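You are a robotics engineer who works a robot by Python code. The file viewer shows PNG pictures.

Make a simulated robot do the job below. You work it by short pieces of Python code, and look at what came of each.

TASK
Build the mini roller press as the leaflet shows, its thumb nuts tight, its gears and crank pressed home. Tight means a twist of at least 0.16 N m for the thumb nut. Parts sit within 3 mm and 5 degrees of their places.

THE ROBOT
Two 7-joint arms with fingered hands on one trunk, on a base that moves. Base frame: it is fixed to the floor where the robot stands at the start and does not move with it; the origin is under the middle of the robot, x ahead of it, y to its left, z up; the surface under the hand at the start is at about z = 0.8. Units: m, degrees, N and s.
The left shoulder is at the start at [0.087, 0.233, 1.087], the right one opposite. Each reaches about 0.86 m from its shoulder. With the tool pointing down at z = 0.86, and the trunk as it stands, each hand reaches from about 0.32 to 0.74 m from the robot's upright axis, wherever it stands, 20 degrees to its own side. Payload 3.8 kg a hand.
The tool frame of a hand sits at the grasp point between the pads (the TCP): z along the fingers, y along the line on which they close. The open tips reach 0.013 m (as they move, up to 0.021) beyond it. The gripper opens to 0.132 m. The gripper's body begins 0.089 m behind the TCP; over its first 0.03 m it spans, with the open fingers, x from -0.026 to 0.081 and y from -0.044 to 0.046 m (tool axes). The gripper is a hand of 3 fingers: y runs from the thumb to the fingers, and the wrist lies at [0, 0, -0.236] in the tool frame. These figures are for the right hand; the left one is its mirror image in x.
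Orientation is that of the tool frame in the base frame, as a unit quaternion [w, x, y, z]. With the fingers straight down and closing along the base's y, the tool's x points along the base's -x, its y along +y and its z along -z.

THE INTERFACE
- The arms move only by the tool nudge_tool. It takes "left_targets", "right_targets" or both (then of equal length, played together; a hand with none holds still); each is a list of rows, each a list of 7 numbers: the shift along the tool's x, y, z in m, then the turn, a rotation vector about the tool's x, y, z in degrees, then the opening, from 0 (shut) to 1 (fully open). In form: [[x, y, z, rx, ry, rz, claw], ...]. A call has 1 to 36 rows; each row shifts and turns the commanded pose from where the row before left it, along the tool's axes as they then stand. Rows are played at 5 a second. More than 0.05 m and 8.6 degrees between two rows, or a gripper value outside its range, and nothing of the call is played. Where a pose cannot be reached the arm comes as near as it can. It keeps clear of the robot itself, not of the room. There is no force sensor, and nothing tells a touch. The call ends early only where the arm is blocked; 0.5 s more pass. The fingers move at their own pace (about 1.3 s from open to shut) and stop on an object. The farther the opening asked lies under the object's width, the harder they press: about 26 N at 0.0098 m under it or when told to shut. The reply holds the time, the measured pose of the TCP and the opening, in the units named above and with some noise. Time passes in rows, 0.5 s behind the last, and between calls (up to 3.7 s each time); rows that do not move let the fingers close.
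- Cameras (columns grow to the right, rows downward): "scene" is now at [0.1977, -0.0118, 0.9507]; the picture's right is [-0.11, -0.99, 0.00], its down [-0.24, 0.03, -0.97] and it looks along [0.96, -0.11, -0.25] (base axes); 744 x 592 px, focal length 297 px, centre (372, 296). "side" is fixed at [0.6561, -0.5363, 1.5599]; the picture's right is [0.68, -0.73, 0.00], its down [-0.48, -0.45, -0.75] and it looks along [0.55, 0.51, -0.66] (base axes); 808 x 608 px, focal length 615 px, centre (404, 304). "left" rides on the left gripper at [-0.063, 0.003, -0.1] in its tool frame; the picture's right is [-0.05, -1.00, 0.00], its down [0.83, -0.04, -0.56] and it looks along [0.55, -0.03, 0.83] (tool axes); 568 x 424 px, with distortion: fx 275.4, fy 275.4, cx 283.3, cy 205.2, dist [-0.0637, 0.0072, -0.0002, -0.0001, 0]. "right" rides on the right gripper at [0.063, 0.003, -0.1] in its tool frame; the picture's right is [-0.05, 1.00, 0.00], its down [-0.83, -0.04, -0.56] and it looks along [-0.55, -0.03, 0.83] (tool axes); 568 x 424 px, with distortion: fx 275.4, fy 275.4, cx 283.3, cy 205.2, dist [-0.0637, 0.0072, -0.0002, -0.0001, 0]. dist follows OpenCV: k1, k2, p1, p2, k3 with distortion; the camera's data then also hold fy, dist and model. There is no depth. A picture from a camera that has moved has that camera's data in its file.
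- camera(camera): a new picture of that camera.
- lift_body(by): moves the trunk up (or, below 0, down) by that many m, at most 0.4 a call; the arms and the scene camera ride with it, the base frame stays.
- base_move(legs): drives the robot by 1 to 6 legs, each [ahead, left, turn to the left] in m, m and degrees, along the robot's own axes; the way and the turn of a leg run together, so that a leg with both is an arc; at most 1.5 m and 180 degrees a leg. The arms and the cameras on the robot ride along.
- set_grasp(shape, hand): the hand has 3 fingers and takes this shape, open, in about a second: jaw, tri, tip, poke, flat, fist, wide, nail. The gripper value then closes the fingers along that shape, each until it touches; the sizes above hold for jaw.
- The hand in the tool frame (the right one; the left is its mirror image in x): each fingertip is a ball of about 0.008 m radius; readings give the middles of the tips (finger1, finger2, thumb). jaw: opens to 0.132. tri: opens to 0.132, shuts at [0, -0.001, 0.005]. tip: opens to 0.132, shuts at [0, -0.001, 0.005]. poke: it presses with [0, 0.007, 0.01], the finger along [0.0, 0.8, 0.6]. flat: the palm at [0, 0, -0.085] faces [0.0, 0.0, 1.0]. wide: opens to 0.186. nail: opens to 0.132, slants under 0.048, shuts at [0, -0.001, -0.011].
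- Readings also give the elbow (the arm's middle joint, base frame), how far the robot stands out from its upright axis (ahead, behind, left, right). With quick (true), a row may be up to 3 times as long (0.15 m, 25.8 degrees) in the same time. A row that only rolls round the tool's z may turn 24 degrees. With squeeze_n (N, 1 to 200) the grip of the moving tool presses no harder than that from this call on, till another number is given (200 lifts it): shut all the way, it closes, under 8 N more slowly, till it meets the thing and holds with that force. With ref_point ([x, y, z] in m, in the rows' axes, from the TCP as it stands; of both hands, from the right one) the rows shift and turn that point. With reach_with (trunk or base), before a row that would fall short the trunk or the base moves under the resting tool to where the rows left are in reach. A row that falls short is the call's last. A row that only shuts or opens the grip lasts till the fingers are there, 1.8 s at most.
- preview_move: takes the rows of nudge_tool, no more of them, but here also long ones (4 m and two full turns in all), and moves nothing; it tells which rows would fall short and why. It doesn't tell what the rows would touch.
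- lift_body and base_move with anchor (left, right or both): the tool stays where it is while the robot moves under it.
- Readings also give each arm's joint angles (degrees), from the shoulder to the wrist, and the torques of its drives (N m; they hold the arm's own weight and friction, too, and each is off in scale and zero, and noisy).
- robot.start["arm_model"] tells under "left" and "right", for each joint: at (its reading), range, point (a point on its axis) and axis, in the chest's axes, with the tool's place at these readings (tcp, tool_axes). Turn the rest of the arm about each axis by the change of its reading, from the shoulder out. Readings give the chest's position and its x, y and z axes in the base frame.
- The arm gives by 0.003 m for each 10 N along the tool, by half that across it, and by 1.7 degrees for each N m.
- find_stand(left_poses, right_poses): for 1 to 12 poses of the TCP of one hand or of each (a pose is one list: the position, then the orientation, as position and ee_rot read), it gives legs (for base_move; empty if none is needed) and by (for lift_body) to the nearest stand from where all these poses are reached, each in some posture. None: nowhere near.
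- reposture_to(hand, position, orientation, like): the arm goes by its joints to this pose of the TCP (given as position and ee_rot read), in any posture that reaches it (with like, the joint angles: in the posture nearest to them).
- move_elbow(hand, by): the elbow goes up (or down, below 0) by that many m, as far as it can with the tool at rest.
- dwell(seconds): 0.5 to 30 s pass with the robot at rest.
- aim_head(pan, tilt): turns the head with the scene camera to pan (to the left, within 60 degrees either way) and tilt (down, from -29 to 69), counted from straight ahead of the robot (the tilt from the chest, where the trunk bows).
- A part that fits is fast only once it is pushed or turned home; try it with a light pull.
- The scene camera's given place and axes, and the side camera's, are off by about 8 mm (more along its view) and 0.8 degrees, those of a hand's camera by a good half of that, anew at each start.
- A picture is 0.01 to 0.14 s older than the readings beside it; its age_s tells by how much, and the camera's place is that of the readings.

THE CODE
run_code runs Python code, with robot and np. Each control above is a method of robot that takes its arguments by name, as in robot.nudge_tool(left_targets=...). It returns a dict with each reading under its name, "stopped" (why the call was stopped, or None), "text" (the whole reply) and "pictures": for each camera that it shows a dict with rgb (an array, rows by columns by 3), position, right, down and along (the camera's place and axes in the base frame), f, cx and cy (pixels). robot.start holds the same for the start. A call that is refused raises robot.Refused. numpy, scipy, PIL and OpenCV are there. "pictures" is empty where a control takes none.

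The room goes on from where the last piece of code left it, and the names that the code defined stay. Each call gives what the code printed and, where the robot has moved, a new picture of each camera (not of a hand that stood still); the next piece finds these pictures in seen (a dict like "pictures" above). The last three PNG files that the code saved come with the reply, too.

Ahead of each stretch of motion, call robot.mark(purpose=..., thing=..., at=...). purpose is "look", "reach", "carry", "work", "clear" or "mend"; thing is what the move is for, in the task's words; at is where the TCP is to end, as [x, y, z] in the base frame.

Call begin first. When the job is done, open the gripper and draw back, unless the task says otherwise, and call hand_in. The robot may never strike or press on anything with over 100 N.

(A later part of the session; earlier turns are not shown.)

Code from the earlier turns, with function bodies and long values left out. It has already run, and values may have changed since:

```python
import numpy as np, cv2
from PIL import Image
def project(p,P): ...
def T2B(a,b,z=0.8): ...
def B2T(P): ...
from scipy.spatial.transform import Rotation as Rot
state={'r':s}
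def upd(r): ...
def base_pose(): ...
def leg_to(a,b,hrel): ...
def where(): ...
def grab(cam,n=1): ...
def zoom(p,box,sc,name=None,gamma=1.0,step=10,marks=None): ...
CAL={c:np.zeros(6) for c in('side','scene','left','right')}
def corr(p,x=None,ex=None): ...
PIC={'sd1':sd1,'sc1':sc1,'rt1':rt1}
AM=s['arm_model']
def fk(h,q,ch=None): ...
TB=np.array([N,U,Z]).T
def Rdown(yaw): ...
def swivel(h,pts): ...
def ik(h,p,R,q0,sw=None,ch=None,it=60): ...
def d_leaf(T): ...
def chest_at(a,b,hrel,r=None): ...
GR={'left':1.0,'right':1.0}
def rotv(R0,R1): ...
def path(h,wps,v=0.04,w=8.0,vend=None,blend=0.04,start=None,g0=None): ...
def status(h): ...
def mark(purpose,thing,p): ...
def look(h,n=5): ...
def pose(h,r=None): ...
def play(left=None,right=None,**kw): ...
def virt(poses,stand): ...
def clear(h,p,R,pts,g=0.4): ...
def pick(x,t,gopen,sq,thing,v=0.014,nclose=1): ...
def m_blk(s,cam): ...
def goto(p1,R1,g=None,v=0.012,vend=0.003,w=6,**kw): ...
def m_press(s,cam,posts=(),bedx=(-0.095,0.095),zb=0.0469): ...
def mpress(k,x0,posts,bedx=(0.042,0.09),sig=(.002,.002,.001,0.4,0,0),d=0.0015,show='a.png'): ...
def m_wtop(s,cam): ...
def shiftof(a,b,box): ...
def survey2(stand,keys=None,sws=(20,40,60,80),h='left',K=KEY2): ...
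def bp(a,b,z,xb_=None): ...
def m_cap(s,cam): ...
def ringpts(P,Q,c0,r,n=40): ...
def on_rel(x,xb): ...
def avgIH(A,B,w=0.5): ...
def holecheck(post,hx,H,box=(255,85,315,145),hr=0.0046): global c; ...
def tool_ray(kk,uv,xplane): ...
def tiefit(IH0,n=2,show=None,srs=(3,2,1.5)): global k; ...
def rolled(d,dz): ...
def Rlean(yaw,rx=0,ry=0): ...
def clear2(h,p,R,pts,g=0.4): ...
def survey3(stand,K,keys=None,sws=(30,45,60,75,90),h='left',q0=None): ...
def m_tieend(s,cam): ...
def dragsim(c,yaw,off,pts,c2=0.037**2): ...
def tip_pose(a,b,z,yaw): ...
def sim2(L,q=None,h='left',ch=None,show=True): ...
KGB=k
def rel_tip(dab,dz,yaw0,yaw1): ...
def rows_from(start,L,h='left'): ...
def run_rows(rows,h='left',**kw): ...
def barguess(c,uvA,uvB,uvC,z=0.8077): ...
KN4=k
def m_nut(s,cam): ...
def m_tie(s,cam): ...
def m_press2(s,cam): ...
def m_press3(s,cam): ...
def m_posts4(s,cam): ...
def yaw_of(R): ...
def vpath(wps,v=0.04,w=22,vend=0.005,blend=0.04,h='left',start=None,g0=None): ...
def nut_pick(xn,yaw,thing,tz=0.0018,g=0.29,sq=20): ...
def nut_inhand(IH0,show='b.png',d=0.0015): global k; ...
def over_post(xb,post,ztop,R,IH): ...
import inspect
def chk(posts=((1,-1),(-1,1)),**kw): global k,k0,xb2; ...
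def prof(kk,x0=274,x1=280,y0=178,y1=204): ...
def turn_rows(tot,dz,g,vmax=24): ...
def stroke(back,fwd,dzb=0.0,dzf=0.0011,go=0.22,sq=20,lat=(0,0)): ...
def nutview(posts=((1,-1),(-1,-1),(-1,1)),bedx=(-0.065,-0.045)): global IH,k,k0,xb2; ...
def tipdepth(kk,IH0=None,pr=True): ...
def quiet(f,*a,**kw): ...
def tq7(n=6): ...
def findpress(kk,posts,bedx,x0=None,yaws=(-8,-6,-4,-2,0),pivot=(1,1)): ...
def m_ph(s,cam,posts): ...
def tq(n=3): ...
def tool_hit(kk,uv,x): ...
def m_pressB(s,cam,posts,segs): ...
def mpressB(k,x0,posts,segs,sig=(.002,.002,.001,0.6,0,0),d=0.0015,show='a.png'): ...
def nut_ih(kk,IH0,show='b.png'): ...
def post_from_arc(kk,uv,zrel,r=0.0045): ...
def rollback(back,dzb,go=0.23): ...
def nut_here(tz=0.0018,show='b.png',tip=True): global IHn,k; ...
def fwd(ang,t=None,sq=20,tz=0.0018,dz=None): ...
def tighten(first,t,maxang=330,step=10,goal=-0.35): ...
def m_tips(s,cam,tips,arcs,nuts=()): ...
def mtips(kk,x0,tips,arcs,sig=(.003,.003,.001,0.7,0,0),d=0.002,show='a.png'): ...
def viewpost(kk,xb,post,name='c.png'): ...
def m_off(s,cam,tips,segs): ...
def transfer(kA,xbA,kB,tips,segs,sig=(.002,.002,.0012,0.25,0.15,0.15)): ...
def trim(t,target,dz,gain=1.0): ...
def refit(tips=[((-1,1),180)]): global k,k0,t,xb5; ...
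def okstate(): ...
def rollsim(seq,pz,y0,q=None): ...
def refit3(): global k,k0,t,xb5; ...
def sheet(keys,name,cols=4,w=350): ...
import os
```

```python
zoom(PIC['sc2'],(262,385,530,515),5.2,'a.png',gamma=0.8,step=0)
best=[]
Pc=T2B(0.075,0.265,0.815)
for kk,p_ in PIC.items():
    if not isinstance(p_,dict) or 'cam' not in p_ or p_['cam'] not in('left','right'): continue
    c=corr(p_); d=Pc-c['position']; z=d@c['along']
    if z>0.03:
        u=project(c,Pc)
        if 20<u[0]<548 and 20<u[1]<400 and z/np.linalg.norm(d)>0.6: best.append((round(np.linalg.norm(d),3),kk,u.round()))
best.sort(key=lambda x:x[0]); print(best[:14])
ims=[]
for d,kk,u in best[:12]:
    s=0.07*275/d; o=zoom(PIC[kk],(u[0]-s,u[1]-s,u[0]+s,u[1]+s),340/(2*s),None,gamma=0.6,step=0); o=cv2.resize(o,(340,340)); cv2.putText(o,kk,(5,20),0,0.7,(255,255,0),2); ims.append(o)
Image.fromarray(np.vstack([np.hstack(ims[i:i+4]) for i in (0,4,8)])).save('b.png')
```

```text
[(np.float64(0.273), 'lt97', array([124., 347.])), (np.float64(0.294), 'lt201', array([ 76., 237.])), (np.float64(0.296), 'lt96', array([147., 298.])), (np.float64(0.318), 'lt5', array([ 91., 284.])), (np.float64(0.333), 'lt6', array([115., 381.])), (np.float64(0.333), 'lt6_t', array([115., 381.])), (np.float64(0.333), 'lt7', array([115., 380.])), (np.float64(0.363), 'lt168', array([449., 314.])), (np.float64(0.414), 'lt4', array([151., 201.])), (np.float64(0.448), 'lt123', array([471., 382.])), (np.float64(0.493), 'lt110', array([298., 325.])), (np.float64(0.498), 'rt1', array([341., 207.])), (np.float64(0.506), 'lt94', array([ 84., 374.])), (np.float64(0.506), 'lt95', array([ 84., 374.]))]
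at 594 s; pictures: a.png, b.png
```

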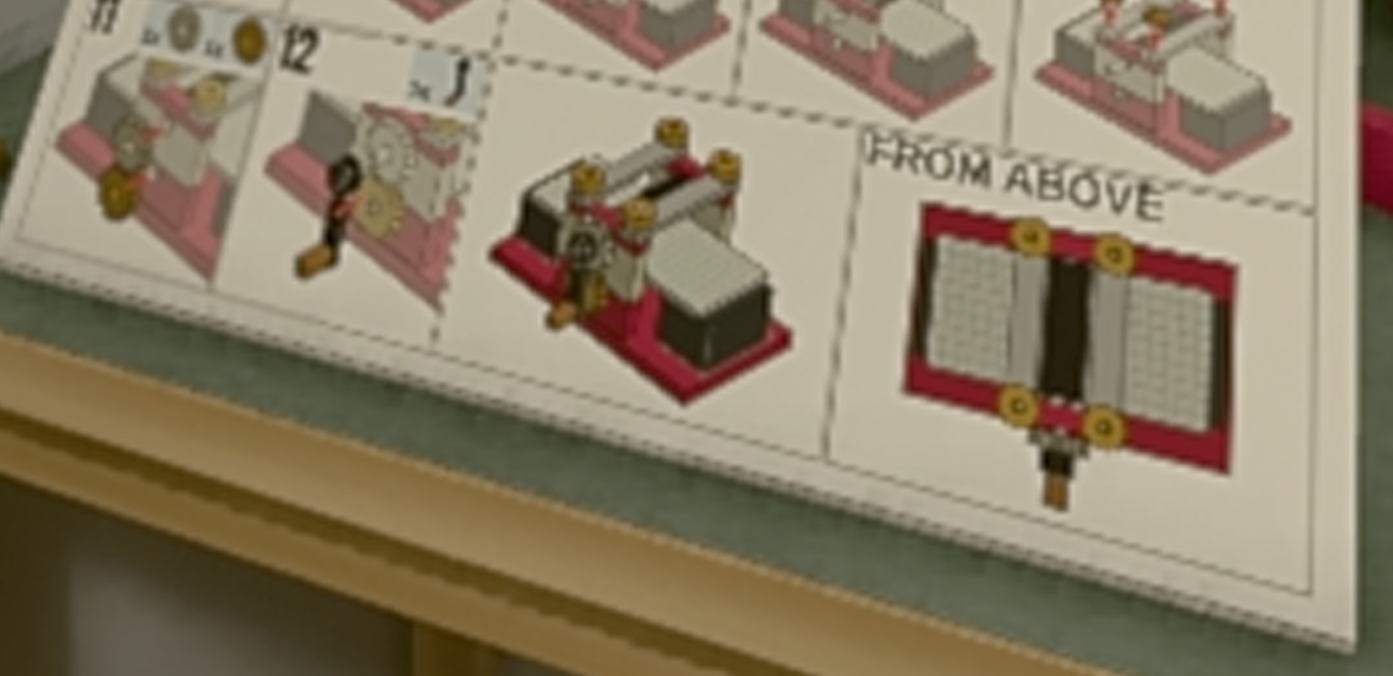

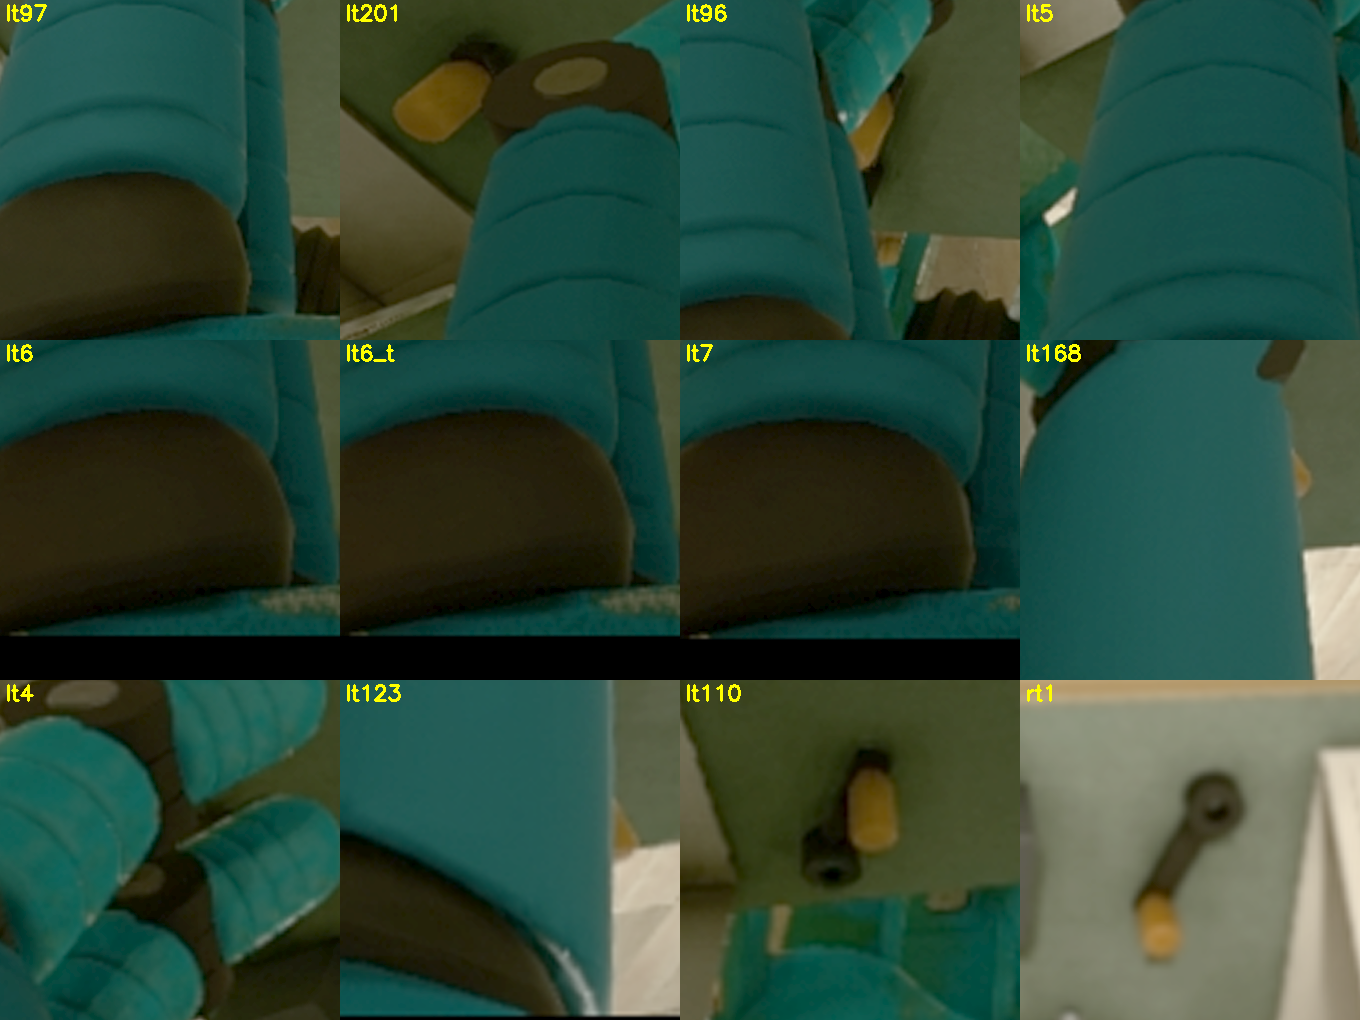

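```python
def Rlevel(psi,tau=9,roll=0):
    """right hand, camera up, pointing along -shaft direction psi, tipped down by tau"""
    d=-np.array([np.cos(np.radians(psi)),np.sin(np.radians(psi)),0]); up=np.array([0,0,1.]); t=np.radians(tau)
    z=d*np.cos(t)-up*np.sin(t); x=up*np.cos(t)+d*np.sin(t); y=np.cross(z,x)
    M=np.c_[x,y,z]
    return TB@Rot.from_rotvec(d*np.radians(roll)).as_matrix()@M
def RpickR(camdir,lean):
    """right hand pointing down, camera toward camdir, wrist leaning toward the camera side"""
    c=np.array([np.cos(np.radians(camdir)),np.sin(np.radians(camdir)),0]); up=np.array([0,0,1.]); t=np.radians(lean)
    z=-up*np.cos(t)-c*np.sin(t); x=c*np.cos(t)-up*np.sin(t); return TB@np.c_[x,np.cross(z,x),z]
def RpickL(camdir,lean):
    R=RpickR(camdir,lean); return R@np.diag([-1.,-1,1])
print(np.round(TB.T@RpickL(30,0)-TB.T@Rdown(30),3).max())
rng=np.random.default_rng(0)
def sols(h,p,R,ch,sws=(-45,-30,-15,0,15,30,45,60,75,90),n=6):
    rg=np.array(AM[h]['range']); out=[]
    for sw in sws:
        for i in range(n):
            q0=rg[:,0]+(rg[:,1]-rg[:,0])*(0.15+0.7*rng.random(7))
            q,e,pts=ik(h,p,R,q0,sw,ch,it=80)
            if e<0.001 and abs((swivel(h,pts)-sw+180)%360-180)<4 and not any(abs(o[0]-sw)<1 and np.abs(o[1]-q).max()<15 for o in out): out.append((sw,q,pts))
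    return out
def shaftpt(c,psi,r,z): return T2B(c[0]+r*np.cos(np.radians(psi)),c[1]+r*np.sin(np.radians(psi)),z)
for stand in ((-0.15,0.30,0),(-0.17,0.28,-10)):
    ch=chest_at(*stand); print('STAND',stand,'Rsh',B2T(fk('right',np.array(state['r']['right_joint angles']),ch)[2][1]).round(3))
    for name,p,R in [('white',T2B(0.544,0.129,0.8135),RpickR(180,9))]+[('low%d'%psi,shaftpt((0.39,0.50),psi,0.075,0.843),Rlevel(psi)) for psi in (245,270)]:
        print(name)
        for sw,q,pts in sols('right',p,R,ch,sws=(-45,-15,15,45),n=5): print('   ',sw,q.round(0),B2T(pts[3]).round(2),clear2('right',p,R,pts)['leaf'])
```

```text
0.0
STAND (-0.15, 0.3, 0) Rsh [-0.121  0.066  1.2  ]
white
low245
    -45 [  39.   18.  -48.   78.  -75.   16. -161.] [0.06 0.   0.92] (np.float64(0.138), 'fore')
    -45 [ 39.  18. -48.  78. 105. -16.  19.] [0.06 0.   0.92] (np.float64(0.138), 'fore')
    -15 [ 54.  27. -74.  79.  51.   9.  94.] [ 0.12 -0.02  0.99] (np.float64(0.141), 'fore')
    -15 [  54.   27.  -74.   79. -129.   -9.  -86.] [ 0.12 -0.02  0.99] (np.float64(0.141), 'fore')
    15 [  72.   28. -101.   79.   93.   28.   74.] [0.17 0.   1.06] (np.float64(0.141), 'fore')
    45 [  88.   20. -128.   78.  110.   48.   80.] [0.2  0.06 1.13] (np.float64(0.133), 'fore')
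    45 [  88.   20. -128.   78.  -70.  -48. -100.] [0.2  0.06 1.13] (np.float64(0.133), 'fore')
low270
    -45 [ 59.   8. -39.  31. -51.  62. 165.] [0.13 0.09 0.99] (np.float64(0.168), 'fore')
    -45 [ 59.   8. -38.  31. 129. -62. -15.] [0.13 0.09 0.99] (np.float64(0.167), 'fore')
    -15 [ 65.  13. -67.  32. 162. -57. -24.] [0.15 0.07 1.01] (np.float64(0.175), 'fore')
    15 [  72.   14.  -95.   32. -164.  -57.  -34.] [0.16 0.08 1.04] (np.float64(0.173), 'fore')
    45 [  79.   11. -124.   32.   49.   62.  138.] [0.17 0.1  1.06] (np.float64(0.16), 'fore')
STAND (-0.17, 0.28, -10) Rsh [-0.182  0.044  1.2  ]
white
low245
    -45 [ 50.   5. -53.  58. 126. -22.  -2.] [0.04 0.04 0.95] (np.float64(0.131), 'fore')
    -15 [  63.   11.  -78.   58. -164.  -16.  -48.] [0.08 0.02 1.  ] (np.float64(0.135), 'fore')
    -15 [ 63.  11. -78.  58.  15.  16. 132.] [0.08 0.02 1.  ] (np.float64(0.135), 'fore')
    15 [  76.   11. -103.   58.   70.   27.  101.] [0.11 0.03 1.06] (np.float64(0.133), 'fore')
    45 [  89.    4. -128.   58.   98.   42.   98.] [0.13 0.07 1.1 ] (np.float64(0.124), 'fore')
    45 [  89.    4. -128.   58.  -82.  -42.  -82.] [0.13 0.07 1.1 ] (np.float64(0.124), 'fore')
low270
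at 594 s; pictures: none, as the robot has not moved
```

```python
sc=grab('scene'); xy,h=base_pose(); d=np.array(sc['position'])[:2]-xy; print('scene cam fwd,left,z',d@[np.cos(np.radians(h)),np.sin(np.radians(h))],d@[-np.sin(np.radians(h)),np.cos(np.radians(h))],sc['position'][2])
def show_sols(h,name,p,R,ch,sws=(-30,0,30,60),n=5):
    print(' ',h,name)
    for sw,q,pts in sols(h,p,R,ch,sws=sws,n=n):
        c=clear2(h,p,R,pts); print('     ',sw,q.round(0),B2T(pts[3]).round(2),'L%.3f %s W%.3f %s B%.3f'%(*c['leaf'],*c['far'],c['back'][0]))
for stand in ((-0.15,0.31,14),):
    ch=chest_at(*stand); print('STAND',stand,'Rsh',B2T(fk('right',np.array(state['r']['right_joint angles']),ch)[2][1]).round(3),'Lsh',B2T(fk('left',np.array(state['r']['left_joint angles']),ch)[2][1]).round(3))
    show_sols('right','white',T2B(0.544,0.129,0.8135),RpickR(180,9),ch)
    show_sols('right','low260',shaftpt((0.375,0.48),260,0.075,0.843),Rlevel(260),ch)
    show_sols('right','handle',T2B(0.105,0.25,0.832),RpickR(270,0),ch)
    show_sols('left','brass',T2B(0.083,0.798,0.8135),RpickL(240,5),ch,sws=(0,30,60,90,120))
    show_sols('left','press0',T2B(0.38,0.612,0.906),Rdown(-5),ch)
    show_sols('left','press1',T2B(0.375,0.48,0.906),Rdown(80),ch)
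```

```text
scene cam fwd,left,z 0.20507325187320014 0.039004248052629156 1.1054
STAND (-0.15, 0.31, 14) Rsh [-0.065  0.09   1.2  ] Lsh [-0.18   0.547  1.2  ]
  right white
      -30 [  63.   38.  -36.   47. -127.   81.  116.] [0.23 0.02 1.07] L0.234 upper W0.670 upper B0.012
      -30 [ 63.  38. -36.  47.  53. -81. -64.] [0.23 0.02 1.07] L0.234 upper W0.670 upper B0.012
      0 [  72.   46.  -68.   47. -101.   70.  121.] [0.24 0.01 1.12] L0.247 upper W0.669 upper B0.012
      0 [ 72.  46. -68.  47.  79. -70. -59.] [0.24 0.01 1.12] L0.247 upper W0.669 upper B0.012
      30 [  85.   47. -102.   47.  -73.   57.  120.] [0.25 0.03 1.16] L0.248 upper W0.667 upper B0.012
      30 [  85.   47. -102.   47.  107.  -57.  -60.] [0.25 0.03 1.16] L0.248 upper W0.667 upper B0.012
  right low260
      -30 [ 33.  37. -41.  82. 133. -29.  -3.] [ 0.12 -0.03  0.95] L0.188 cam W0.519 cam B0.197
      0 [ 50.  47. -72.  83.  16.  23. 131.] [ 0.18 -0.05  1.02] L0.188 cam W0.519 cam B0.197
      0 [  50.   47.  -72.   83. -164.  -23.  -49.] [ 0.18 -0.05  1.02] L0.188 cam W0.519 cam B0.197
      60 [  88.   37. -138.   82.   91.   58.   94.] [0.26 0.07 1.15] L0.182 fore W0.519 cam B0.197
  right handle
      -30 [  43.   42.  -57.  140. -124.  109.  106.] [ 0.16 -0.03  0.99] L0.018 brk W0.552 brk B0.377
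      0 [  72.   51.  -86.  141. -116.   83.  121.] [ 0.23 -0.02  1.12] L0.018 brk W0.552 brk B0.304
      0 [ 72.  51. -86. 141.  64. -83. -59.] [ 0.23 -0.02  1.12] L0.018 brk W0.552 brk B0.304
      30 [ 101.   45. -116.  140. -115.   57.  134.] [0.25 0.06 1.24] L0.018 brk W0.552 brk B0.281
      30 [ 101.   45. -116.  140.   64.  -57.  -46.] [0.25 0.06 1.24] L0.018 brk W0.552 brk B0.281
      60 [ 123.   29. -138.  139.   56.  -31.  -25.] [0.22 0.17 1.33] L0.018 brk W0.552 brk B0.315
      60 [ 123.   29. -138.  139. -124.   31.  155.] [0.22 0.17 1.33] L0.018 brk W0.552 brk B0.314
  left brass
      0 [  16.   77.  -23.  116. -114.   82.  172.] [-0.21  0.86  1.1 ] L0.016 palm W-0.115 elbow B0.464
      30 [ 70.  92. -95. 118.  76. -54.   2.] [-0.15  0.87  1.23] L0.016 palm W-0.121 elbow B0.464
  left press0
      -30 [  74.   30.  -42.   60. -119.  101.  -74.] [0.09 0.69 1.1 ] L0.007 fore W0.109 elbow B0.122
      -30 [  74.   30.  -42.   60.   61. -101.  106.] [0.09 0.69 1.1 ] L0.007 fore W0.109 elbow B0.122
      0 [ 86.  38. -72.  60. -93.  86. -70.] [0.1  0.71 1.17] L0.052 fore W0.090 elbow B0.122
      30 [ 101.   39. -104.   60.  113.  -70.  107.] [0.11 0.69 1.23] L0.094 fore W0.108 elbow B0.122
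      30 [ 101.   39. -104.   60.  -67.   70.  -73.] [0.11 0.69 1.23] L0.094 fore W0.108 elbow B0.122
      60 [ 113.   31. -135.   60.  144.  -58.   96.] [0.12 0.65 1.28] L0.119 fore W0.155 elbow B0.122
  left press1
      -30 [  78.   19.  -47.   62. -118.  101.   25.] [0.12 0.63 1.1 ] L0.002 fore W0.166 upper B0.165
      0 [ 90.  26. -75.  62. -93.  85.  30.] [0.13 0.65 1.17] L0.054 fore W0.155 elbow B0.165
      30 [ 105.   27. -103.   62.  -67.   69.   27.] [0.13 0.63 1.24] L0.099 fore W0.168 upper B0.165
      60 [ 117.   20. -131.   62.  143.  -57. -165.] [0.13 0.58 1.29] L0.123 fore W0.195 upper B0.165
at 594 s; pictures: none, as the robot has not moved
```

```python
pb=T2B(0.083,0.798,0.8135)
for stand in ((-0.176,0.261,-35.8),(-0.152,0.27,-17.5),(-0.15,0.28,0),(-0.15,0.26,14),(-0.15,0.36,-25)):
    ch=chest_at(*stand); print('STAND',stand,'Lsh',B2T(fk('left',np.array(state['r']['left_joint angles']),ch)[2][1]).round(3))
    for sw,q,pts in sols('left',pb,RpickL(240,6),ch,sws=(45,60,75,90,105,120,135,150),n=7):
        if q[5]<0: continue
        c=clear2('left',pb,RpickL(240,6),pts); print('     ',sw,q.round(0),B2T(pts[3]).round(2),'L%.3f %s W%.3f %s'%(*c['leaf'],*c['far']))
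```

```text
STAND (-0.176, 0.261, -35.8) Lsh [-0.014  0.436  1.2  ]
      105 [  29.  125. -131.  119.   94.   15.  -11.] [0.12 0.7  1.33] L0.014 palm W0.020 brk
      120 [-27. 121. -83. 121. 100.  28.  -7.] [0.17 0.67 1.31] L0.014 palm W0.020 brk
      135 [102.  95. 137. 115. 102.  41.  -5.] [0.22 0.65 1.28] L0.014 palm W0.020 brk
      150 [ 83.  86. 147. 117. 105.  52.  -1.] [0.25 0.62 1.23] L0.014 palm W0.020 brk
STAND (-0.152, 0.27, -17.5) Lsh [-0.054  0.487  1.2  ]
      45 [  89.  141. -140.  124. -110.   39.  171.] [-0.12  0.79  1.28] L0.014 palm W-0.046 elbow
      90 [  -7.  127.  -70.  125. -164.    5. -109.] [0.05 0.75 1.35] L0.014 palm W0.020 brk
      90 [-16. 128. -63. 125. 164.   5. -75.] [0.06 0.74 1.35] L0.014 palm W0.020 brk
      105 [-42. 135. -45. 124. 115.  14. -18.] [0.11 0.71 1.34] L0.014 palm W0.020 brk
      120 [-60. 145. -38. 123. 108.  27.  -4.] [0.16 0.67 1.31] L0.014 palm W0.020 brk
      120 [118.  77. 142. 122. 111.  28. -13.] [0.17 0.69 1.32] L0.014 palm W0.020 brk
      135 [106.  67. 143. 123. 110.  41.  -5.] [0.21 0.65 1.28] L0.014 palm W0.020 brk
      150 [ 96.  56. 142. 123. 112.  53.   2.] [0.24 0.61 1.23] L0.014 palm W0.020 brk
STAND (-0.15, 0.28, 0) Lsh [-0.121  0.517  1.2  ]
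      90 [ -49.  146.  -15.  118. -103.    1. -155.] [0.03 0.73 1.34] L0.014 palm W0.020 brk
      150 [104.  28. 143. 121. 110.  52.  17.] [0.2  0.57 1.23] L0.014 palm W0.020 brk
STAND (-0.15, 0.26, 14) Lsh [-0.18   0.497  1.2  ]
      60 [-65. 139.  25. 103. -78.  29. 167.] [-0.1   0.77  1.3 ] L0.014 palm W-0.023 elbow
      75 [-59. 147.  13. 104. -64.  20. 160.] [-0.06  0.75  1.32] L0.014 palm W0.003 elbow
STAND (-0.15, 0.36, -25) Lsh [-0.024  0.562  1.2  ]
      105 [141.  91. 128. 136. 153.  27. -60.] [0.16 0.8  1.33] L0.014 palm W0.006 elbow
      120 [-60. 142. -36. 139. 136.  34. -28.] [0.21 0.73 1.31] L0.014 palm W0.020 brk
      120 [118.  82. 142. 137. 137.  35. -38.] [0.21 0.75 1.31] L0.014 palm W0.020 brk
      135 [104.  71. 147. 138. 129.  46. -23.] [0.26 0.71 1.27] L0.014 palm W0.020 brk
at 594 s; pictures: none, as the robot has not moved
```

```python
def hand_pts(h,p,R,w=0.05):
    """spheres (centre,radius,name) for the hand at opening w"""
    sx=1 if h=='right' else -1; yt=w/2+0.008; yk=0.049+0.17*(w-0.034); L=[]
    for xs,sg in (((-0.012,0.012),1),((0,),-1)):
        for x in xs:
            a=np.array([x,sg*yt,0.005]); b=np.array([x,sg*(yt+0.011),-0.014]); c=np.array([x,sg*yk,-0.045]); d=np.array([x,sg*0.032,-0.09])
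            L+=[(a,0.0085,'tip'),(b,0.011,'dist'),((b+c)/2,0.010,'mid'),(c,0.014,'knuck'),((c+d)/2,0.012,'prox'),(d,0.013,'base')]
    L+=[(np.array([0,y,z]),0.027,'palm') for y in(-0.018,0,0.018) for z in (-0.112,-0.13)]+[(np.array([0,0,z]),0.037,'hand') for z in(-0.15,-0.175,-0.2)]+[(np.array([0,0,-0.236]),0.042,'wrist')]
    L+=[(np.array([sx*0.069,0.003,-0.108]),0.018,'cam'),(np.array([sx*0.045,0.003,-0.125]),0.012,'camarm'),(np.array([-sx*0.034,0,-0.11]),0.013,'brk'),(np.array([-sx*0.034,0,-0.13]),0.013,'brk')]
    return [(p+R@c,r,n) for c,r,n in L]
def clear3(h,p,R,pts=None,w=0.05):
    L=hand_pts(h,p,R,w)
    if pts is not None: L+=[(pts[1]+(pts[3]-pts[1])*t,0.045,'upper') for t in np.linspace(0,1,9)]+[(pts[3],0.052,'elbow')]+[(pts[3]+(pts[5]-pts[3])*t,0.045-0.006*t,'fore') for t in np.linspace(0,1,13)]
    T=B2T(np.array([l[0] for l in L])); r=np.array([l[1] for l in L]); out={}
    for n,d in (('leaf',d_leaf(T)-r),('back',0.588-T[:,0]-r),('far',np.where(T[:,0]<-0.02,0.80,0.853)-T[:,1]-r),('table',np.where((T[:,0]>0.0),T[:,2]-0.8005-r,1))):
        out[n]=(round(float(d.min()),3),L[d.argmin()][2])
    return out
for cd in (225,233,240,248,255):
    print(cd,[(ln,clear3('left',pb,RpickL(cd,ln))['leaf'],clear3('left',pb,RpickL(cd,ln))['far']) for ln in (0,3,6)])
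def simpath(h,L,q,ch=None,every=2,w=0.05):
    for i,(pp,RR,g) in enumerate(L):
        q1,e,pts=ik(h,pp,RR,q,None,ch); dq=np.abs(q1-q).max(); q=q1; c=clear3(h,pp,RR,pts,w)
        if i%every==0 or i==len(L)-1: print(i,B2T(pp).round(3),q.round(0),'sw %.0f dq %.0f'%(swivel(h,pts),dq),'E',B2T(pts[3]).round(2),c['leaf'],c['far'],'SHORT %.3f'%e if e>0.002 else '')
    return q
W1=T2B(0.29,0.72,1.03); RW=RpickL(265,0); RB=RpickL(240,3)
for sw,q,pts in sols('left',W1,RW,None,sws=(60,75,90),n=6):
    if q[5]>0: print(sw,q.round(0),B2T(pts[3]).round(2))
```

```text
225 [(0, (0.017, 'base'), (0.004, 'knuck')), (3, (0.014, 'base'), (0.006, 'knuck')), (6, (0.011, 'base'), (0.008, 'knuck'))]
233 [(0, (0.02, 'base'), (0.01, 'knuck')), (3, (0.016, 'base'), (0.012, 'knuck')), (6, (0.012, 'base'), (0.014, 'knuck'))]
240 [(0, (0.022, 'base'), (0.013, 'brk')), (3, (0.018, 'base'), (0.017, 'knuck')), (6, (0.014, 'base'), (0.019, 'knuck'))]
248 [(0, (0.022, 'cam'), (0.01, 'brk')), (3, (0.022, 'base'), (0.016, 'brk')), (6, (0.017, 'base'), (0.021, 'brk'))]
255 [(0, (0.015, 'cam'), (0.009, 'brk')), (3, (0.014, 'cam'), (0.015, 'brk')), (6, (0.014, 'cam'), (0.02, 'brk'))]
at 594 s; pictures: none, as the robot has not moved
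```

```python
RB=RpickL(245,3)
for P,Rr in (((0.30,0.68,1.0),RW),((0.27,0.77,1.02),RW),((0.18,0.79,1.02),RW),((0.08,0.79,1.0),RB),((0.08,0.795,0.9),RB),((0.083,0.798,0.8135),RB)):
    print(P)
    for sw,q,pts in sols('left',T2B(*P),Rr,None,sws=(15,30,45,60,75,90,105,120,135),n=5):
        if q[5]>0: c=clear3('left',T2B(*P),Rr,pts); print('    ',sw,q.round(0),B2T(pts[3]).round(2),c['leaf'],c['far'])
```

```text
(0.3, 0.68, 1.0)
     30 [  74.  143.  -94.  112.  -67.   69. -170.] [0.02 0.73 1.33] (0.052, 'knuck') (0.073, 'elbow')
(0.27, 0.77, 1.02)
     105 [165.  70. 101. 100.  21.  45. 110.] [0.16 0.57 1.45] (0.036, 'knuck') (0.036, 'brk')
     120 [149.  67. 103. 100.  40.  51.  96.] [0.2  0.53 1.42] (0.036, 'knuck') (0.036, 'brk')
(0.18, 0.79, 1.02)
     135 [139.  69.  93. 109.  56.  58.  70.] [0.22 0.53 1.4 ] (0.044, 'knuck') (0.016, 'brk')
(0.08, 0.79, 1.0)
     135 [146.  75.  80. 122.  66.  51.  25.] [0.2  0.57 1.41] (0.033, 'dist') (0.024, 'brk')
(0.08, 0.795, 0.9)
     120 [166.  87.  79. 119.  74.  31.  19.] [0.16 0.64 1.38] (0.009, 'knuck') (0.019, 'brk')
     120 [-17. 135. -99. 124.  69.  32.  23.] [0.16 0.63 1.38] (0.009, 'knuck') (0.019, 'brk')
     135 [133.  87. 101. 119.  83.  44.  14.] [0.21 0.62 1.34] (0.009, 'knuck') (0.019, 'brk')
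(0.083, 0.798, 0.8135)
     90 [  54.  134. -146.  116.    6.    5.   74.] [0.06 0.72 1.34] (0.02, 'base') (0.016, 'brk')
     120 [154. 101.  95. 112.  90.  27.   7.] [0.17 0.68 1.31] (0.02, 'base') (0.016, 'brk')
at 594 s; pictures: none, as the robot has not moved
```

```python
def show3(h,name,p,R,ch,sws,n=4,sgn=None):
    print(' ',h,name)
    for sw,q,pts in sols(h,p,R,ch,sws=sws,n=n):
        if sgn and q[5]*sgn<0: continue
        c=clear3(h,p,R,pts); print('     ',sw,q.round(0),B2T(pts[3]).round(2),c['leaf'],c['far'])
for stand in ((-0.31,0.27,14),(-0.30,0.27,5)):
    ch=chest_at(*stand); print('STAND',stand)
    show3('left','above',T2B(0.04,0.74,1.09),RB,ch,(15,30,45,60,75),n=6,sgn=1)
    show3('left','brass',pb,RB,ch,(30,45,60,75,90),n=6,sgn=1)
    show3('right','handle',T2B(0.105,0.25,0.834),RpickR(300,0),ch,(0,30),n=5)
print(AM['right']['range'])
```

```text
STAND (-0.31, 0.27, 14)
  left above
      45 [-34. 145.  35.  88. -48.  72. 159.] [-0.26  0.72  1.39] (0.096, 'dist') (0.023, 'elbow')
  left brass
      30 [  82.   69. -101.   77.  -80.   58.  164.] [-0.18  0.79  1.2 ] (0.02, 'base') (-0.043, 'elbow')
      60 [ 103.   59. -141.   76.  -51.   40.  153.] [-0.13  0.75  1.26] (0.02, 'base') (-0.009, 'fore')
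  right handle
      0 [  73.   49.  -76.  110. -105.   81.   60.] [ 0.08 -0.04  1.12] (0.029, 'palm') (0.561, 'brk')
      30 [ 100.   48. -110.  109.  -91.   55.   64.] [0.09 0.   1.24] (0.029, 'palm') (0.561, 'brk')
      30 [ 100.   48. -110.  109.   89.  -55. -116.] [0.09 0.   1.24] (0.029, 'palm') (0.561, 'brk')
STAND (-0.3, 0.27, 5)
  left above
      60 [ -8. 147.  -2. 101. -37.  63. 154.] [-0.24  0.7   1.43] (0.096, 'dist') (0.038, 'fore')
  left brass
      60 [ 106.   74. -147.   88.  -59.   35.  160.] [-0.11  0.77  1.28] (0.02, 'base') (-0.017, 'elbow')
  right handle
      0 [  79.   39.  -79.  103.   77.  -81. -124.] [ 0.06 -0.04  1.13] (0.029, 'palm') (0.561, 'brk')
      0 [  79.   39.  -79.  103. -103.   81.   56.] [ 0.06 -0.04  1.13] (0.029, 'palm') (0.561, 'brk')
      30 [ 102.   37. -108.  103.  -87.   56.   59.] [0.07 0.   1.24] (0.029, 'palm') (0.561, 'brk')
[[-66.0, 170.0], [-23.0, 147.0], [-147.0, 147.0], [2.0, 144.0], [-164.0, 164.0], [-115.0, 115.0], [-172.0, 172.0]]
at 594 s; pictures: none, as the robot has not moved
```

```python
def clear3(h,p,R,pts=None,w=0.05):
    L=hand_pts(h,p,R,w)
    if pts is not None: L+=[(pts[1]+(pts[3]-pts[1])*t,0.045,'upper') for t in np.linspace(0,1,9)]+[(pts[3],0.052,'elbow')]+[(pts[3]+(pts[5]-pts[3])*t,0.045-0.006*t,'fore') for t in np.linspace(0,1,13)]
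    T=B2T(np.array([l[0] for l in L])); r=np.array([l[1] for l in L]); out={}
    wall=np.where(T[:,0]<-0.02,np.where((T[:,0]<-0.12)&(T[:,2]<1.14),0.79,0.835),0.853)
    for n,d in (('leaf',d_leaf(T)-r),('back',0.588-T[:,0]-r),('far',wall-T[:,1]-r),('table',np.where((T[:,0]>0.0),T[:,2]-0.8005-r,1))):
        out[n]=(round(float(d.min()),3),L[d.argmin()][2])
    return out
for stand in ((-0.29,0.22,22),(-0.27,0.22,15)):
    ch=chest_at(*stand); print('STAND',stand)
    show3('left','above',T2B(0.04,0.72,1.09),RB,ch,(0,15,30,45,60),n=7,sgn=1)
    show3('left','brass',pb,RB,ch,(15,30,45,60),n=7,sgn=1)
    show3('right','handle',T2B(0.105,0.25,0.834),RpickR(300,0),ch,(0,30),n=5)
```

```text
STAND (-0.29, 0.22, 22)
  left above
      15 [-66. 144.  82.  77. -69.  88. 160.] [-0.26  0.71  1.32] (0.096, 'dist') (0.073, 'elbow')
  left brass
      45 [  92.   56. -120.   61.  -60.   53.  146.] [-0.17  0.72  1.21] (0.02, 'base') (0.016, 'brk')
  right handle
      0 [  73.   50.  -76.  114.   74.  -81. -108.] [ 0.14 -0.04  1.12] (0.029, 'palm') (0.561, 'brk')
      0 [  73.   50.  -76.  114. -106.   81.   72.] [ 0.14 -0.04  1.12] (0.029, 'palm') (0.561, 'brk')
      30 [ 100.   48. -110.  114.  -94.   55.   77.] [0.15 0.01 1.24] (0.029, 'palm') (0.561, 'brk')
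STAND (-0.27, 0.22, 15)
  left above
      15 [ 118.   92. -103.  101.  -71.   88.  169.] [-0.26  0.75  1.32] (0.096, 'dist') (0.031, 'elbow')
      30 [ 145.   86. -139.  100.  -62.   76.  164.] [-0.26  0.72  1.38] (0.096, 'dist') (0.059, 'elbow')
  left brass
      15 [ 63.  73. -73.  76. -91.  68. 157.] [-0.2   0.76  1.16] (0.02, 'base') (-0.023, 'fore')
      60 [ 102.   65. -141.   76.  -50.   40.  145.] [-0.13  0.72  1.26] (0.02, 'base') (0.016, 'brk')
  right handle
      0 [  77.   42.  -80.  111. -105.   81.   71.] [ 0.13 -0.04  1.13] (0.029, 'palm') (0.561, 'brk')
      0 [  77.   42.  -80.  111.   75.  -81. -109.] [ 0.13 -0.04  1.13] (0.029, 'palm') (0.561, 'brk')
      30 [ 102.   40. -109.  111.   88.  -55. -105.] [0.14 0.01 1.24] (0.029, 'palm') (0.561, 'brk')
at 594 s; pictures: none, as the robot has not moved
```

```python
SBK=(-0.29,0.22,22); SW=(-0.15,0.31,14); chB=chest_at(*SBK); chW=chest_at(*SW)
RB=RpickL(240,3); PA=T2B(0.02,0.70,1.125)
(pA,RA,_),=virt([(PA,RB,0.4)],SBK); print('at SC',B2T(pA).round(3),yaw_of(RA))
p,R=pose('left'); y0=yaw_of(R); dy=(yaw_of(RA)-y0)%360; print(y0,dy)
L1=vpath([(p+[0,0,0.05],0,0.29),(T2B(0.38,0.48,1.04),dy*0.45,0.36),(pA,dy,0.40)],v=0.03,w=20,vend=0.008,g0=0.29)
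L1=[(a,Rot.from_rotvec(rotv(L1[-1][1],RA)@L1[-1][1].T*(i+1)/len(L1)).as_matrix()@b,g) for i,(a,b,g) in enumerate(L1)]
print(np.degrees(rotv(L1[-1][1],RA)))
q=simpath('left',L1,np.array(state['r']['left_joint angles']))
L2=path('left',[(T2B(0.05,0.765,0.98),RB,0.4),(T2B(0.075,0.792,0.885),RB,0.4),(pb,RB,0.4)],v=0.025,start=(PA,RB),g0=0.4)
q2=simpath('left',L2,q,chB)
print(leg_to(*SBK))
```

```text
at SC [0.396 0.255 1.125] -177.80000000000004
-88.22801570543847 270.42801570543844
[0. 0. 0.]
0 [0.322 0.59  0.936] [ 105.  133. -118.  118.  -85.   72. -141.] sw 18 dq 3 E [0.08 0.74 1.26] (0.092, 'palm') (0.06, 'elbow') 
2 [0.328 0.578 0.978] [ 106.  133. -110.  118.  -82.   79. -127.] sw 13 dq 14 E [0.08 0.74 1.26] (0.088, 'knuck') (0.061, 'elbow') 
4 [0.347 0.543 1.   ] [ 107.  127. -107.  117.  -80.   81.  -83.] sw 12 dq 22 E [0.11 0.73 1.27] (0.118, 'knuck') (0.074, 'elbow') 
6 [0.365 0.508 1.022] [ 108.  121. -103.  114.  -78.   84.  -40.] sw 11 dq 21 E [0.14 0.71 1.28] (0.146, 'brk') (0.091, 'elbow') 
8 [0.379 0.467 1.044] [ 109.  114. -100.  112.  -76.   86.    3.] sw 11 dq 22 E [0.17 0.69 1.29] (0.138, 'knuck') (0.114, 'elbow') 
10 [0.385 0.415 1.065] [111. 106. -98. 110. -74.  87.  46.] sw 11 dq 21 E [0.2  0.66 1.3 ] (0.138, 'knuck') (0.144, 'elbow') 
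12 [0.388 0.36  1.085] [114.  98. -97. 107. -72.  89.  88.] sw 12 dq 21 E [0.23 0.62 1.31] (0.149, 'knuck') (0.182, 'elbow') 
14 [0.392 0.306 1.106] [117.  89. -97. 101. -70.  90. 127.] sw 14 dq 20 E [0.25 0.57 1.33] (0.167, 'upper') (0.227, 'elbow') 
16 [0.395 0.265 1.121] [119.  82. -98.  96. -68.  90. 156.] sw 16 dq 12 E [0.26 0.54 1.34] (0.17, 'upper') (0.264, 'elbow') 
17 [0.396 0.255 1.125] [120.  80. -99.  94. -68.  90. 163.] sw 16 dq 7 E [0.26 0.53 1.34] (0.171, 'upper') (0.274, 'elbow') 
0 [0.022 0.705 1.114] [119.  80. -99.  94. -68.  89. 163.] sw 17 dq 1 E [-0.28  0.73  1.34] (0.124, 'dist') (0.049, 'elbow') 
2 [0.03  0.723 1.075] [ 114.   79. -101.   93.  -70.   84.  161.] sw 19 dq 3 E [-0.27  0.74  1.33] (0.098, 'dist') (0.045, 'elbow') 
4 [0.039 0.742 1.032] [ 109.   77. -102.   90.  -72.   79.  158.] sw 22 dq 2 E [-0.26  0.74  1.31] (0.07, 'dist') (0.041, 'elbow') 
6 [0.048 0.76  0.989] [ 105.   75. -103.   86.  -73.   74.  155.] sw 24 dq 2 E [-0.25  0.74  1.29] (0.042, 'dist') (0.039, 'elbow') 
8 [0.059 0.775 0.946] [ 100.   71. -104.   80.  -73.   70.  152.] sw 27 dq 3 E [-0.23  0.74  1.27] (0.021, 'dist') (0.037, 'fore') 
10 [0.07  0.787 0.902] [  95.   67. -104.   74.  -73.   66.  149.] sw 29 dq 3 E [-0.21  0.74  1.24] (0.001, 'knuck') (0.028, 'knuck') 
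12 [0.078 0.794 0.856] [  90.   63. -104.   67.  -73.   62.  147.] sw 31 dq 3 E [-0.2   0.73  1.22] (0.011, 'prox') (0.021, 'knuck') 
14 [0.082 0.797 0.822] [  86.   59. -104.   63.  -72.   59.  145.] sw 32 dq 2 E [-0.18  0.73  1.19] (0.017, 'base') (0.018, 'knuck') 
15 [0.083 0.798 0.814] [  85.   58. -104.   61.  -72.   59.  144.] sw 32 dq 1 E [-0.18  0.73  1.19] (0.018, 'base') (0.017, 'knuck') 
[-0.11333715178353733, -0.05732368838569711, 57.80000000000001]
at 594 s; pictures: none, as the robot has not moved
```

```python
def worst(h,L,q,ch=None,w=0.05,show=True):
    W={}; mq=np.abs(q)
    for i,(pp,RR,g) in enumerate(L):
        q,e,pts=ik(h,pp,RR,q,None,ch); mq=np.maximum(mq,np.abs(q))
        for k_,v in clear3(h,pp,RR,pts,w if w else max(0.018,g*0.132)).items():
            if k_ not in W or v[0]<W[k_][0]: W[k_]=(v[0],v[1],i)
        if e>0.002: W['short']=(round(e,3),i)
    if show: print(len(L),'rows q',q.round(0),'max|q|',mq.round(0),'sw %.0f'%swivel(h,pts),W)
    return q
RA0=RpickL(230,3); qA=ik('left',PA,RA0,q,None,chB)[0]
for c1,c2,ln in ((250,246,3),(254,248,3),(258,248,3),(254,250,4)):
    L2=path('left',[(T2B(0.045,0.79,1.0),RpickL(c1-4,ln),0.4),(T2B(0.072,0.799,0.90),RpickL(c1,ln),0.4),(pb,RpickL(c2,ln),0.4)],v=0.01,start=(PA,RA0),g0=0.4,blend=0.02)
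    print(c1,c2,ln); worst('left',L2,qA,chB)
# the ride
def ride(s0,s1,qs,n=12):
    for t in np.linspace(0,1,n):
        # arc
        th=np.radians(s1[2]-s0[2]); D=complex(s1[0]-s0[0],s1[1]-s0[1]); f=(np.exp(1j*th*t)-1)/(np.exp(1j*th)-1) if abs(th)>1e-6 else t
        c=complex(s0[0],s0[1])+D*f; st=(c.real,c.imag,s0[2]+t*(s1[2]-s0[2])); ch=chest_at(*st); out=[]
        for h,q_ in qs.items():
            pp,RR,pts,_=fk(h,q_,ch); cc=clear3(h,pp,RR,pts); out.append((B2T(pp).round(2).tolist(),cc['leaf'],cc['far'],B2T(pts[3]).round(2).tolist()))
        print(np.round(st,2),'leg %.3f'%np.hypot(st[0]-0.03,st[1]-0.06),*out)
ride((-0.176,0.261,-35.8),SBK,{'left':qA,'right':np.array(state['r']['right_joint angles'])},7)
```

```text
250 246 3
37 rows q [  85.   58. -105.   61.  -72.   59.  150.] max|q| [119.  80. 105.  94.  72.  90. 157.] sw 33 {'leaf': (0.016, 'knuck', 26), 'back': (0.44, 'knuck', 35), 'far': (0.015, 'brk', 26), 'table': (-0.001, 'tip', 36)}
254 248 3
37 rows q [  85.   58. -105.   61.  -72.   59.  152.] max|q| [119.  80. 105.  94.  72.  90. 161.] sw 33 {'leaf': (0.019, 'knuck', 26), 'back': (0.439, 'knuck', 36), 'far': (0.014, 'brk', 26), 'table': (-0.001, 'tip', 36)}
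258 248 3
37 rows q [  85.   58. -105.   61.  -72.   59.  152.] max|q| [119.  80. 105.  94.  72.  90. 165.] sw 33 {'leaf': (0.021, 'base', 34), 'back': (0.439, 'knuck', 36), 'far': (0.014, 'brk', 25), 'table': (-0.001, 'tip', 36)}
254 250 4
37 rows q [  86.   58. -105.   62.  -73.   58.  156.] max|q| [119.  80. 105.  94.  73.  90. 162.] sw 33 {'leaf': (0.019, 'knuck', 25), 'back': (0.439, 'knuck', 36), 'far': (0.016, 'brk', 26), 'table': (-0.001, 'tip', 36)}
[ -0.18   0.26 -35.8 ] leg 0.288 ([0.4, 0.25, 1.12], (0.17, 'upper'), (0.272, 'elbow'), [0.26, 0.53, 1.34]) ([-0.19, -0.2, 1.13], (0.502, 'upper'), (0.736, 'upper'), [-0.48, -0.18, 1.3])
[ -0.2    0.26 -26.17] leg 0.304 ([0.37, 0.35, 1.12], (0.172, 'tip'), (0.201, 'elbow'), [0.19, 0.6, 1.34]) ([-0.14, -0.19, 1.13], (0.497, 'upper'), (0.751, 'upper'), [-0.42, -0.23, 1.3])
[ -0.22   0.26 -16.53] leg 0.319 ([0.32, 0.44, 1.12], (0.135, 'tip'), (0.143, 'elbow'), [0.11, 0.66, 1.34]) ([-0.08, -0.18, 1.13], (0.49, 'upper'), (0.762, 'upper'), [-0.36, -0.26, 1.3])
[-0.24  0.26 -6.9 ] leg 0.332 ([0.27, 0.53, 1.12], (0.08, 'tip'), (0.099, 'elbow'), [0.02, 0.7, 1.34]) ([-0.03, -0.15, 1.13], (0.462, 'knuck'), (0.771, 'upper'), [-0.29, -0.28, 1.3])
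[-0.26  0.25  2.73] leg 0.343 ([0.19, 0.6, 1.12], (0.048, 'tip'), (0.054, 'elbow'), [-0.08, 0.73, 1.34]) ([0.02, -0.12, 1.13], (0.415, 'knuck'), (0.776, 'upper'), [-0.22, -0.29, 1.3])
[-0.27  0.23 12.37] leg 0.351 ([0.11, 0.66, 1.12], (0.063, 'tip'), (0.043, 'elbow'), [-0.18, 0.74, 1.34]) ([0.06, -0.08, 1.13], (0.366, 'knuck'), (0.778, 'upper'), [-0.15, -0.29, 1.3])
[-0.29  0.22 22.  ] leg 0.358 ([0.02, 0.7, 1.12], (0.134, 'tip'), (0.049, 'elbow'), [-0.28, 0.73, 1.34]) ([0.09, -0.04, 1.13], (0.317, 'knuck'), (0.776, 'upper'), [-0.08, -0.28, 1.3])
at 594 s; pictures: none, as the robot has not moved
```

```python
p,R=pose('left'); mark('clear','thumb nut',p+[0,0,0.05])
upd(robot.nudge_tool(left_targets=[[0,0,0,0,0,0,0.29]])); GR['left']=0.29
(pA,RA,_),=virt([(PA,RA0,0.4)],SBK)
p,R=pose('left'); y0=yaw_of(R); dy=(yaw_of(RA)-y0)%360
L1=vpath([(p+[0,0,0.05],0,0.29),(T2B(0.38,0.48,1.04),dy*0.45,0.36),(pA,dy,0.40)],v=0.032,w=20,vend=0.01)
dR=rotv(L1[-1][1],RA)@L1[-1][1].T
L1=[(a,Rot.from_rotvec(dR*(i+1)/len(L1)).as_matrix()@b,g) for i,(a,b,g) in enumerate(L1)]
mark('reach','brass gear',pb)
play(left=L1,quick=True)
qL=np.array(state['r']['left_joint angles'])
ride((-0.176,0.261,-35.8),SBK,{'left':qL},7)
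L2=path('left',[(T2B(0.045,0.79,1.0),RpickL(250,4),0.4),(T2B(0.072,0.799,0.90),RpickL(254,4),0.4),(pb,RpickL(249,4),0.4)],v=0.01,start=(PA,RA0),g0=0.4,blend=0.02)
worst('left',L2,qL,chB)
```

```text
["left joints allow a turn about the tool's z of: [330.0, -20.0]"]
left t=599.8 TCP [0.3986 0.2539 1.1266] yaw 172.6 tilt 2.9 w 0.052 q [121.1, 80.6, -99.0, 94.3, -67.4, 90.1, 153.3] sw 16 {'leaf': (0.155, 'upper'), 'back': (0.149, 'hand'), 'far': (0.25, 'elbow')}
   tips [[-0.0122, 0.0345, 0.0053], [0.0116, 0.0336, 0.005], [-0.0007, -0.0349, 0.0044]] tq [10.77, 0.14, 6.67, -2.69, -0.09, -0.16, -0.04]
   err mm [ 2.9 -1.   1.6] deg [ 0.25 -0.08 -0.38]
[ -0.18   0.26 -35.8 ] leg 0.288 ([0.4, 0.25, 1.13], (0.17, 'upper'), (0.273, 'elbow'), [0.26, 0.53, 1.34])
[ -0.2    0.26 -26.17] leg 0.304 ([0.37, 0.35, 1.13], (0.173, 'tip'), (0.202, 'elbow'), [0.19, 0.6, 1.34])
[ -0.22   0.26 -16.53] leg 0.319 ([0.32, 0.44, 1.13], (0.136, 'tip'), (0.144, 'elbow'), [0.11, 0.66, 1.34])
[-0.24  0.26 -6.9 ] leg 0.332 ([0.27, 0.53, 1.13], (0.081, 'tip'), (0.101, 'elbow'), [0.02, 0.7, 1.34])
[-0.26  0.25  2.73] leg 0.343 ([0.19, 0.6, 1.13], (0.048, 'tip'), (0.055, 'elbow'), [-0.08, 0.73, 1.34])
[-0.27  0.23 12.37] leg 0.351 ([0.11, 0.66, 1.13], (0.063, 'tip'), (0.044, 'elbow'), [-0.18, 0.74, 1.34])
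[-0.29  0.22 22.  ] leg 0.358 ([0.02, 0.7, 1.13], (0.134, 'dist'), (0.051, 'elbow'), [-0.28, 0.73, 1.34])
37 rows q [  86.   58. -106.   62.  -72.   58.  155.] max|q| [121.  81. 107.  94.  73.  90. 162.] sw 34 {'leaf': (0.019, 'knuck', 25), 'back': (0.44, 'knuck', 35), 'far': (0.016, 'brk', 26), 'table': (-0.001, 'tip', 36)}
at 600 s; pictures: scene, left, side
```

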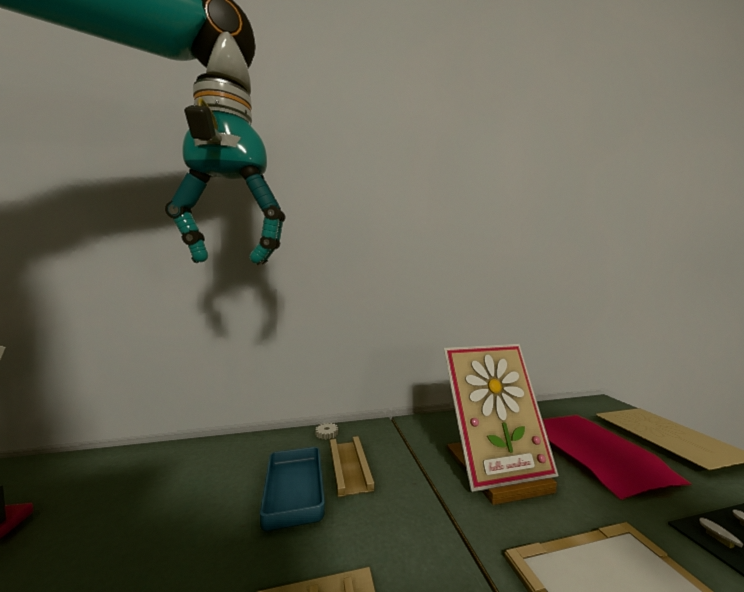

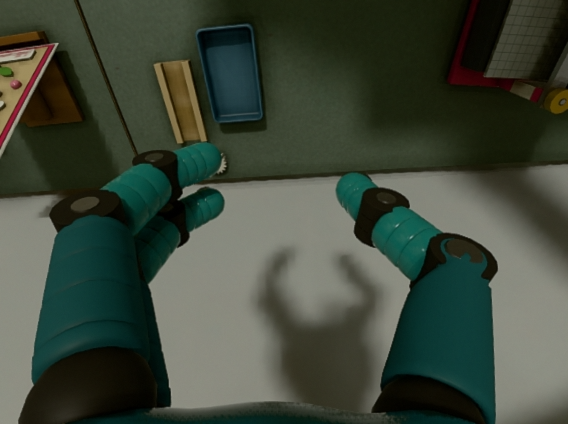

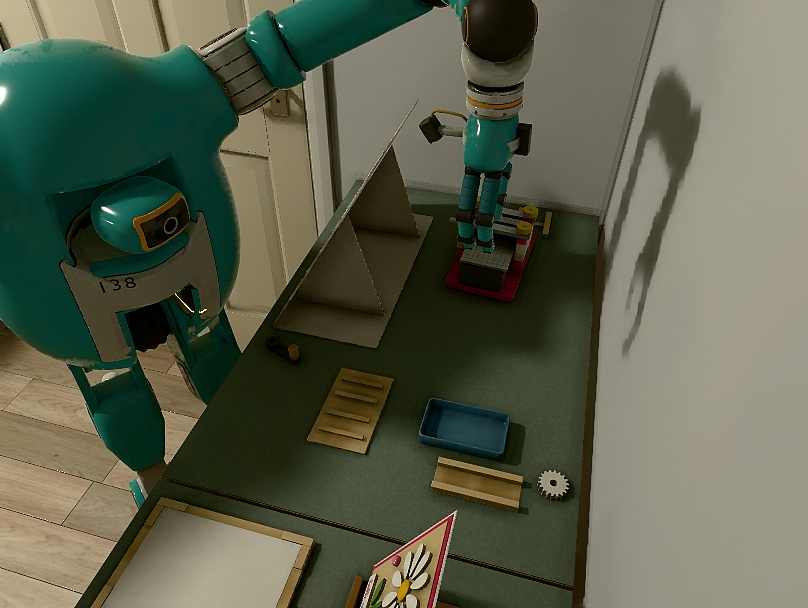

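```python
leg=leg_to(*SBK); print(leg)
r=upd(robot.base_move(legs=[leg])); print(r.get('stopped'),[l for l in r['text'].split('\n') if not l.startswith(('left_','right_'))]); where(); status('left'); status('right')
k=look('left',5); zoom(PIC[k],(0,0,568,424),2,'c.png',gamma=0.7,step=20)
```

```text
[-0.11323926463944074, -0.057359897939797296, 57.80000000000001]
None ['time: 602.8', 'trunk travel left (down, up): [-0.477, 0.005]', 'robot x, y, heading: [0.8515, 0.4119, -41.5]', 'stands out: [0.516, 0.28, 0.55, 0.619]', 'chest position: [0.8408, 0.4206, 1.1787]', 'chest axes: [[0.7404, -0.6562, -0.1457], [0.6632, 0.7484, -0.0004], [0.1093, -0.0964, 0.9893]]', 'head pan, tilt: [22.0, 5.0]']
base a,b,hrel [-0.289  0.221] 21.3
left t=602.8 TCP [0.0267 0.6958 1.1236] yaw -130.6 tilt 2.9 w 0.052 q [121.1, 80.7, -99.0, 94.4, -67.4, 90.0, 153.2] sw 16 {'leaf': (0.124, 'fing'), 'back': (0.508, 'fing'), 'far': (-0.007, 'elbow')}
   tips [[-0.0122, 0.0345, 0.0053], [0.0116, 0.0336, 0.005], [-0.0007, -0.0349, 0.0044]] tq [11.7, -0.64, 6.54, -3.21, 0.02, 0.03, -0.01]
right t=602.8 TCP [ 0.0842 -0.0426  1.1312] yaw 3.6 tilt 0.1 w 0.1318 q [102.9, 117.9, -68.6, 130.3, 121.1, -100.1, -33.8] sw 1 {'leaf': (0.291, 'fing'), 'back': (0.458, 'fore'), 'far': (0.729, 'upper')}
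   tips [[0.0128, 0.0743, 0.0044], [-0.0121, 0.0745, 0.0046], [0.0003, -0.0755, 0.0041]] tq [3.84, -0.38, 6.03, -2.7, 0.05, 0.1, 0.0]
at 603 s; pictures: scene, right, left, side, c.png
```

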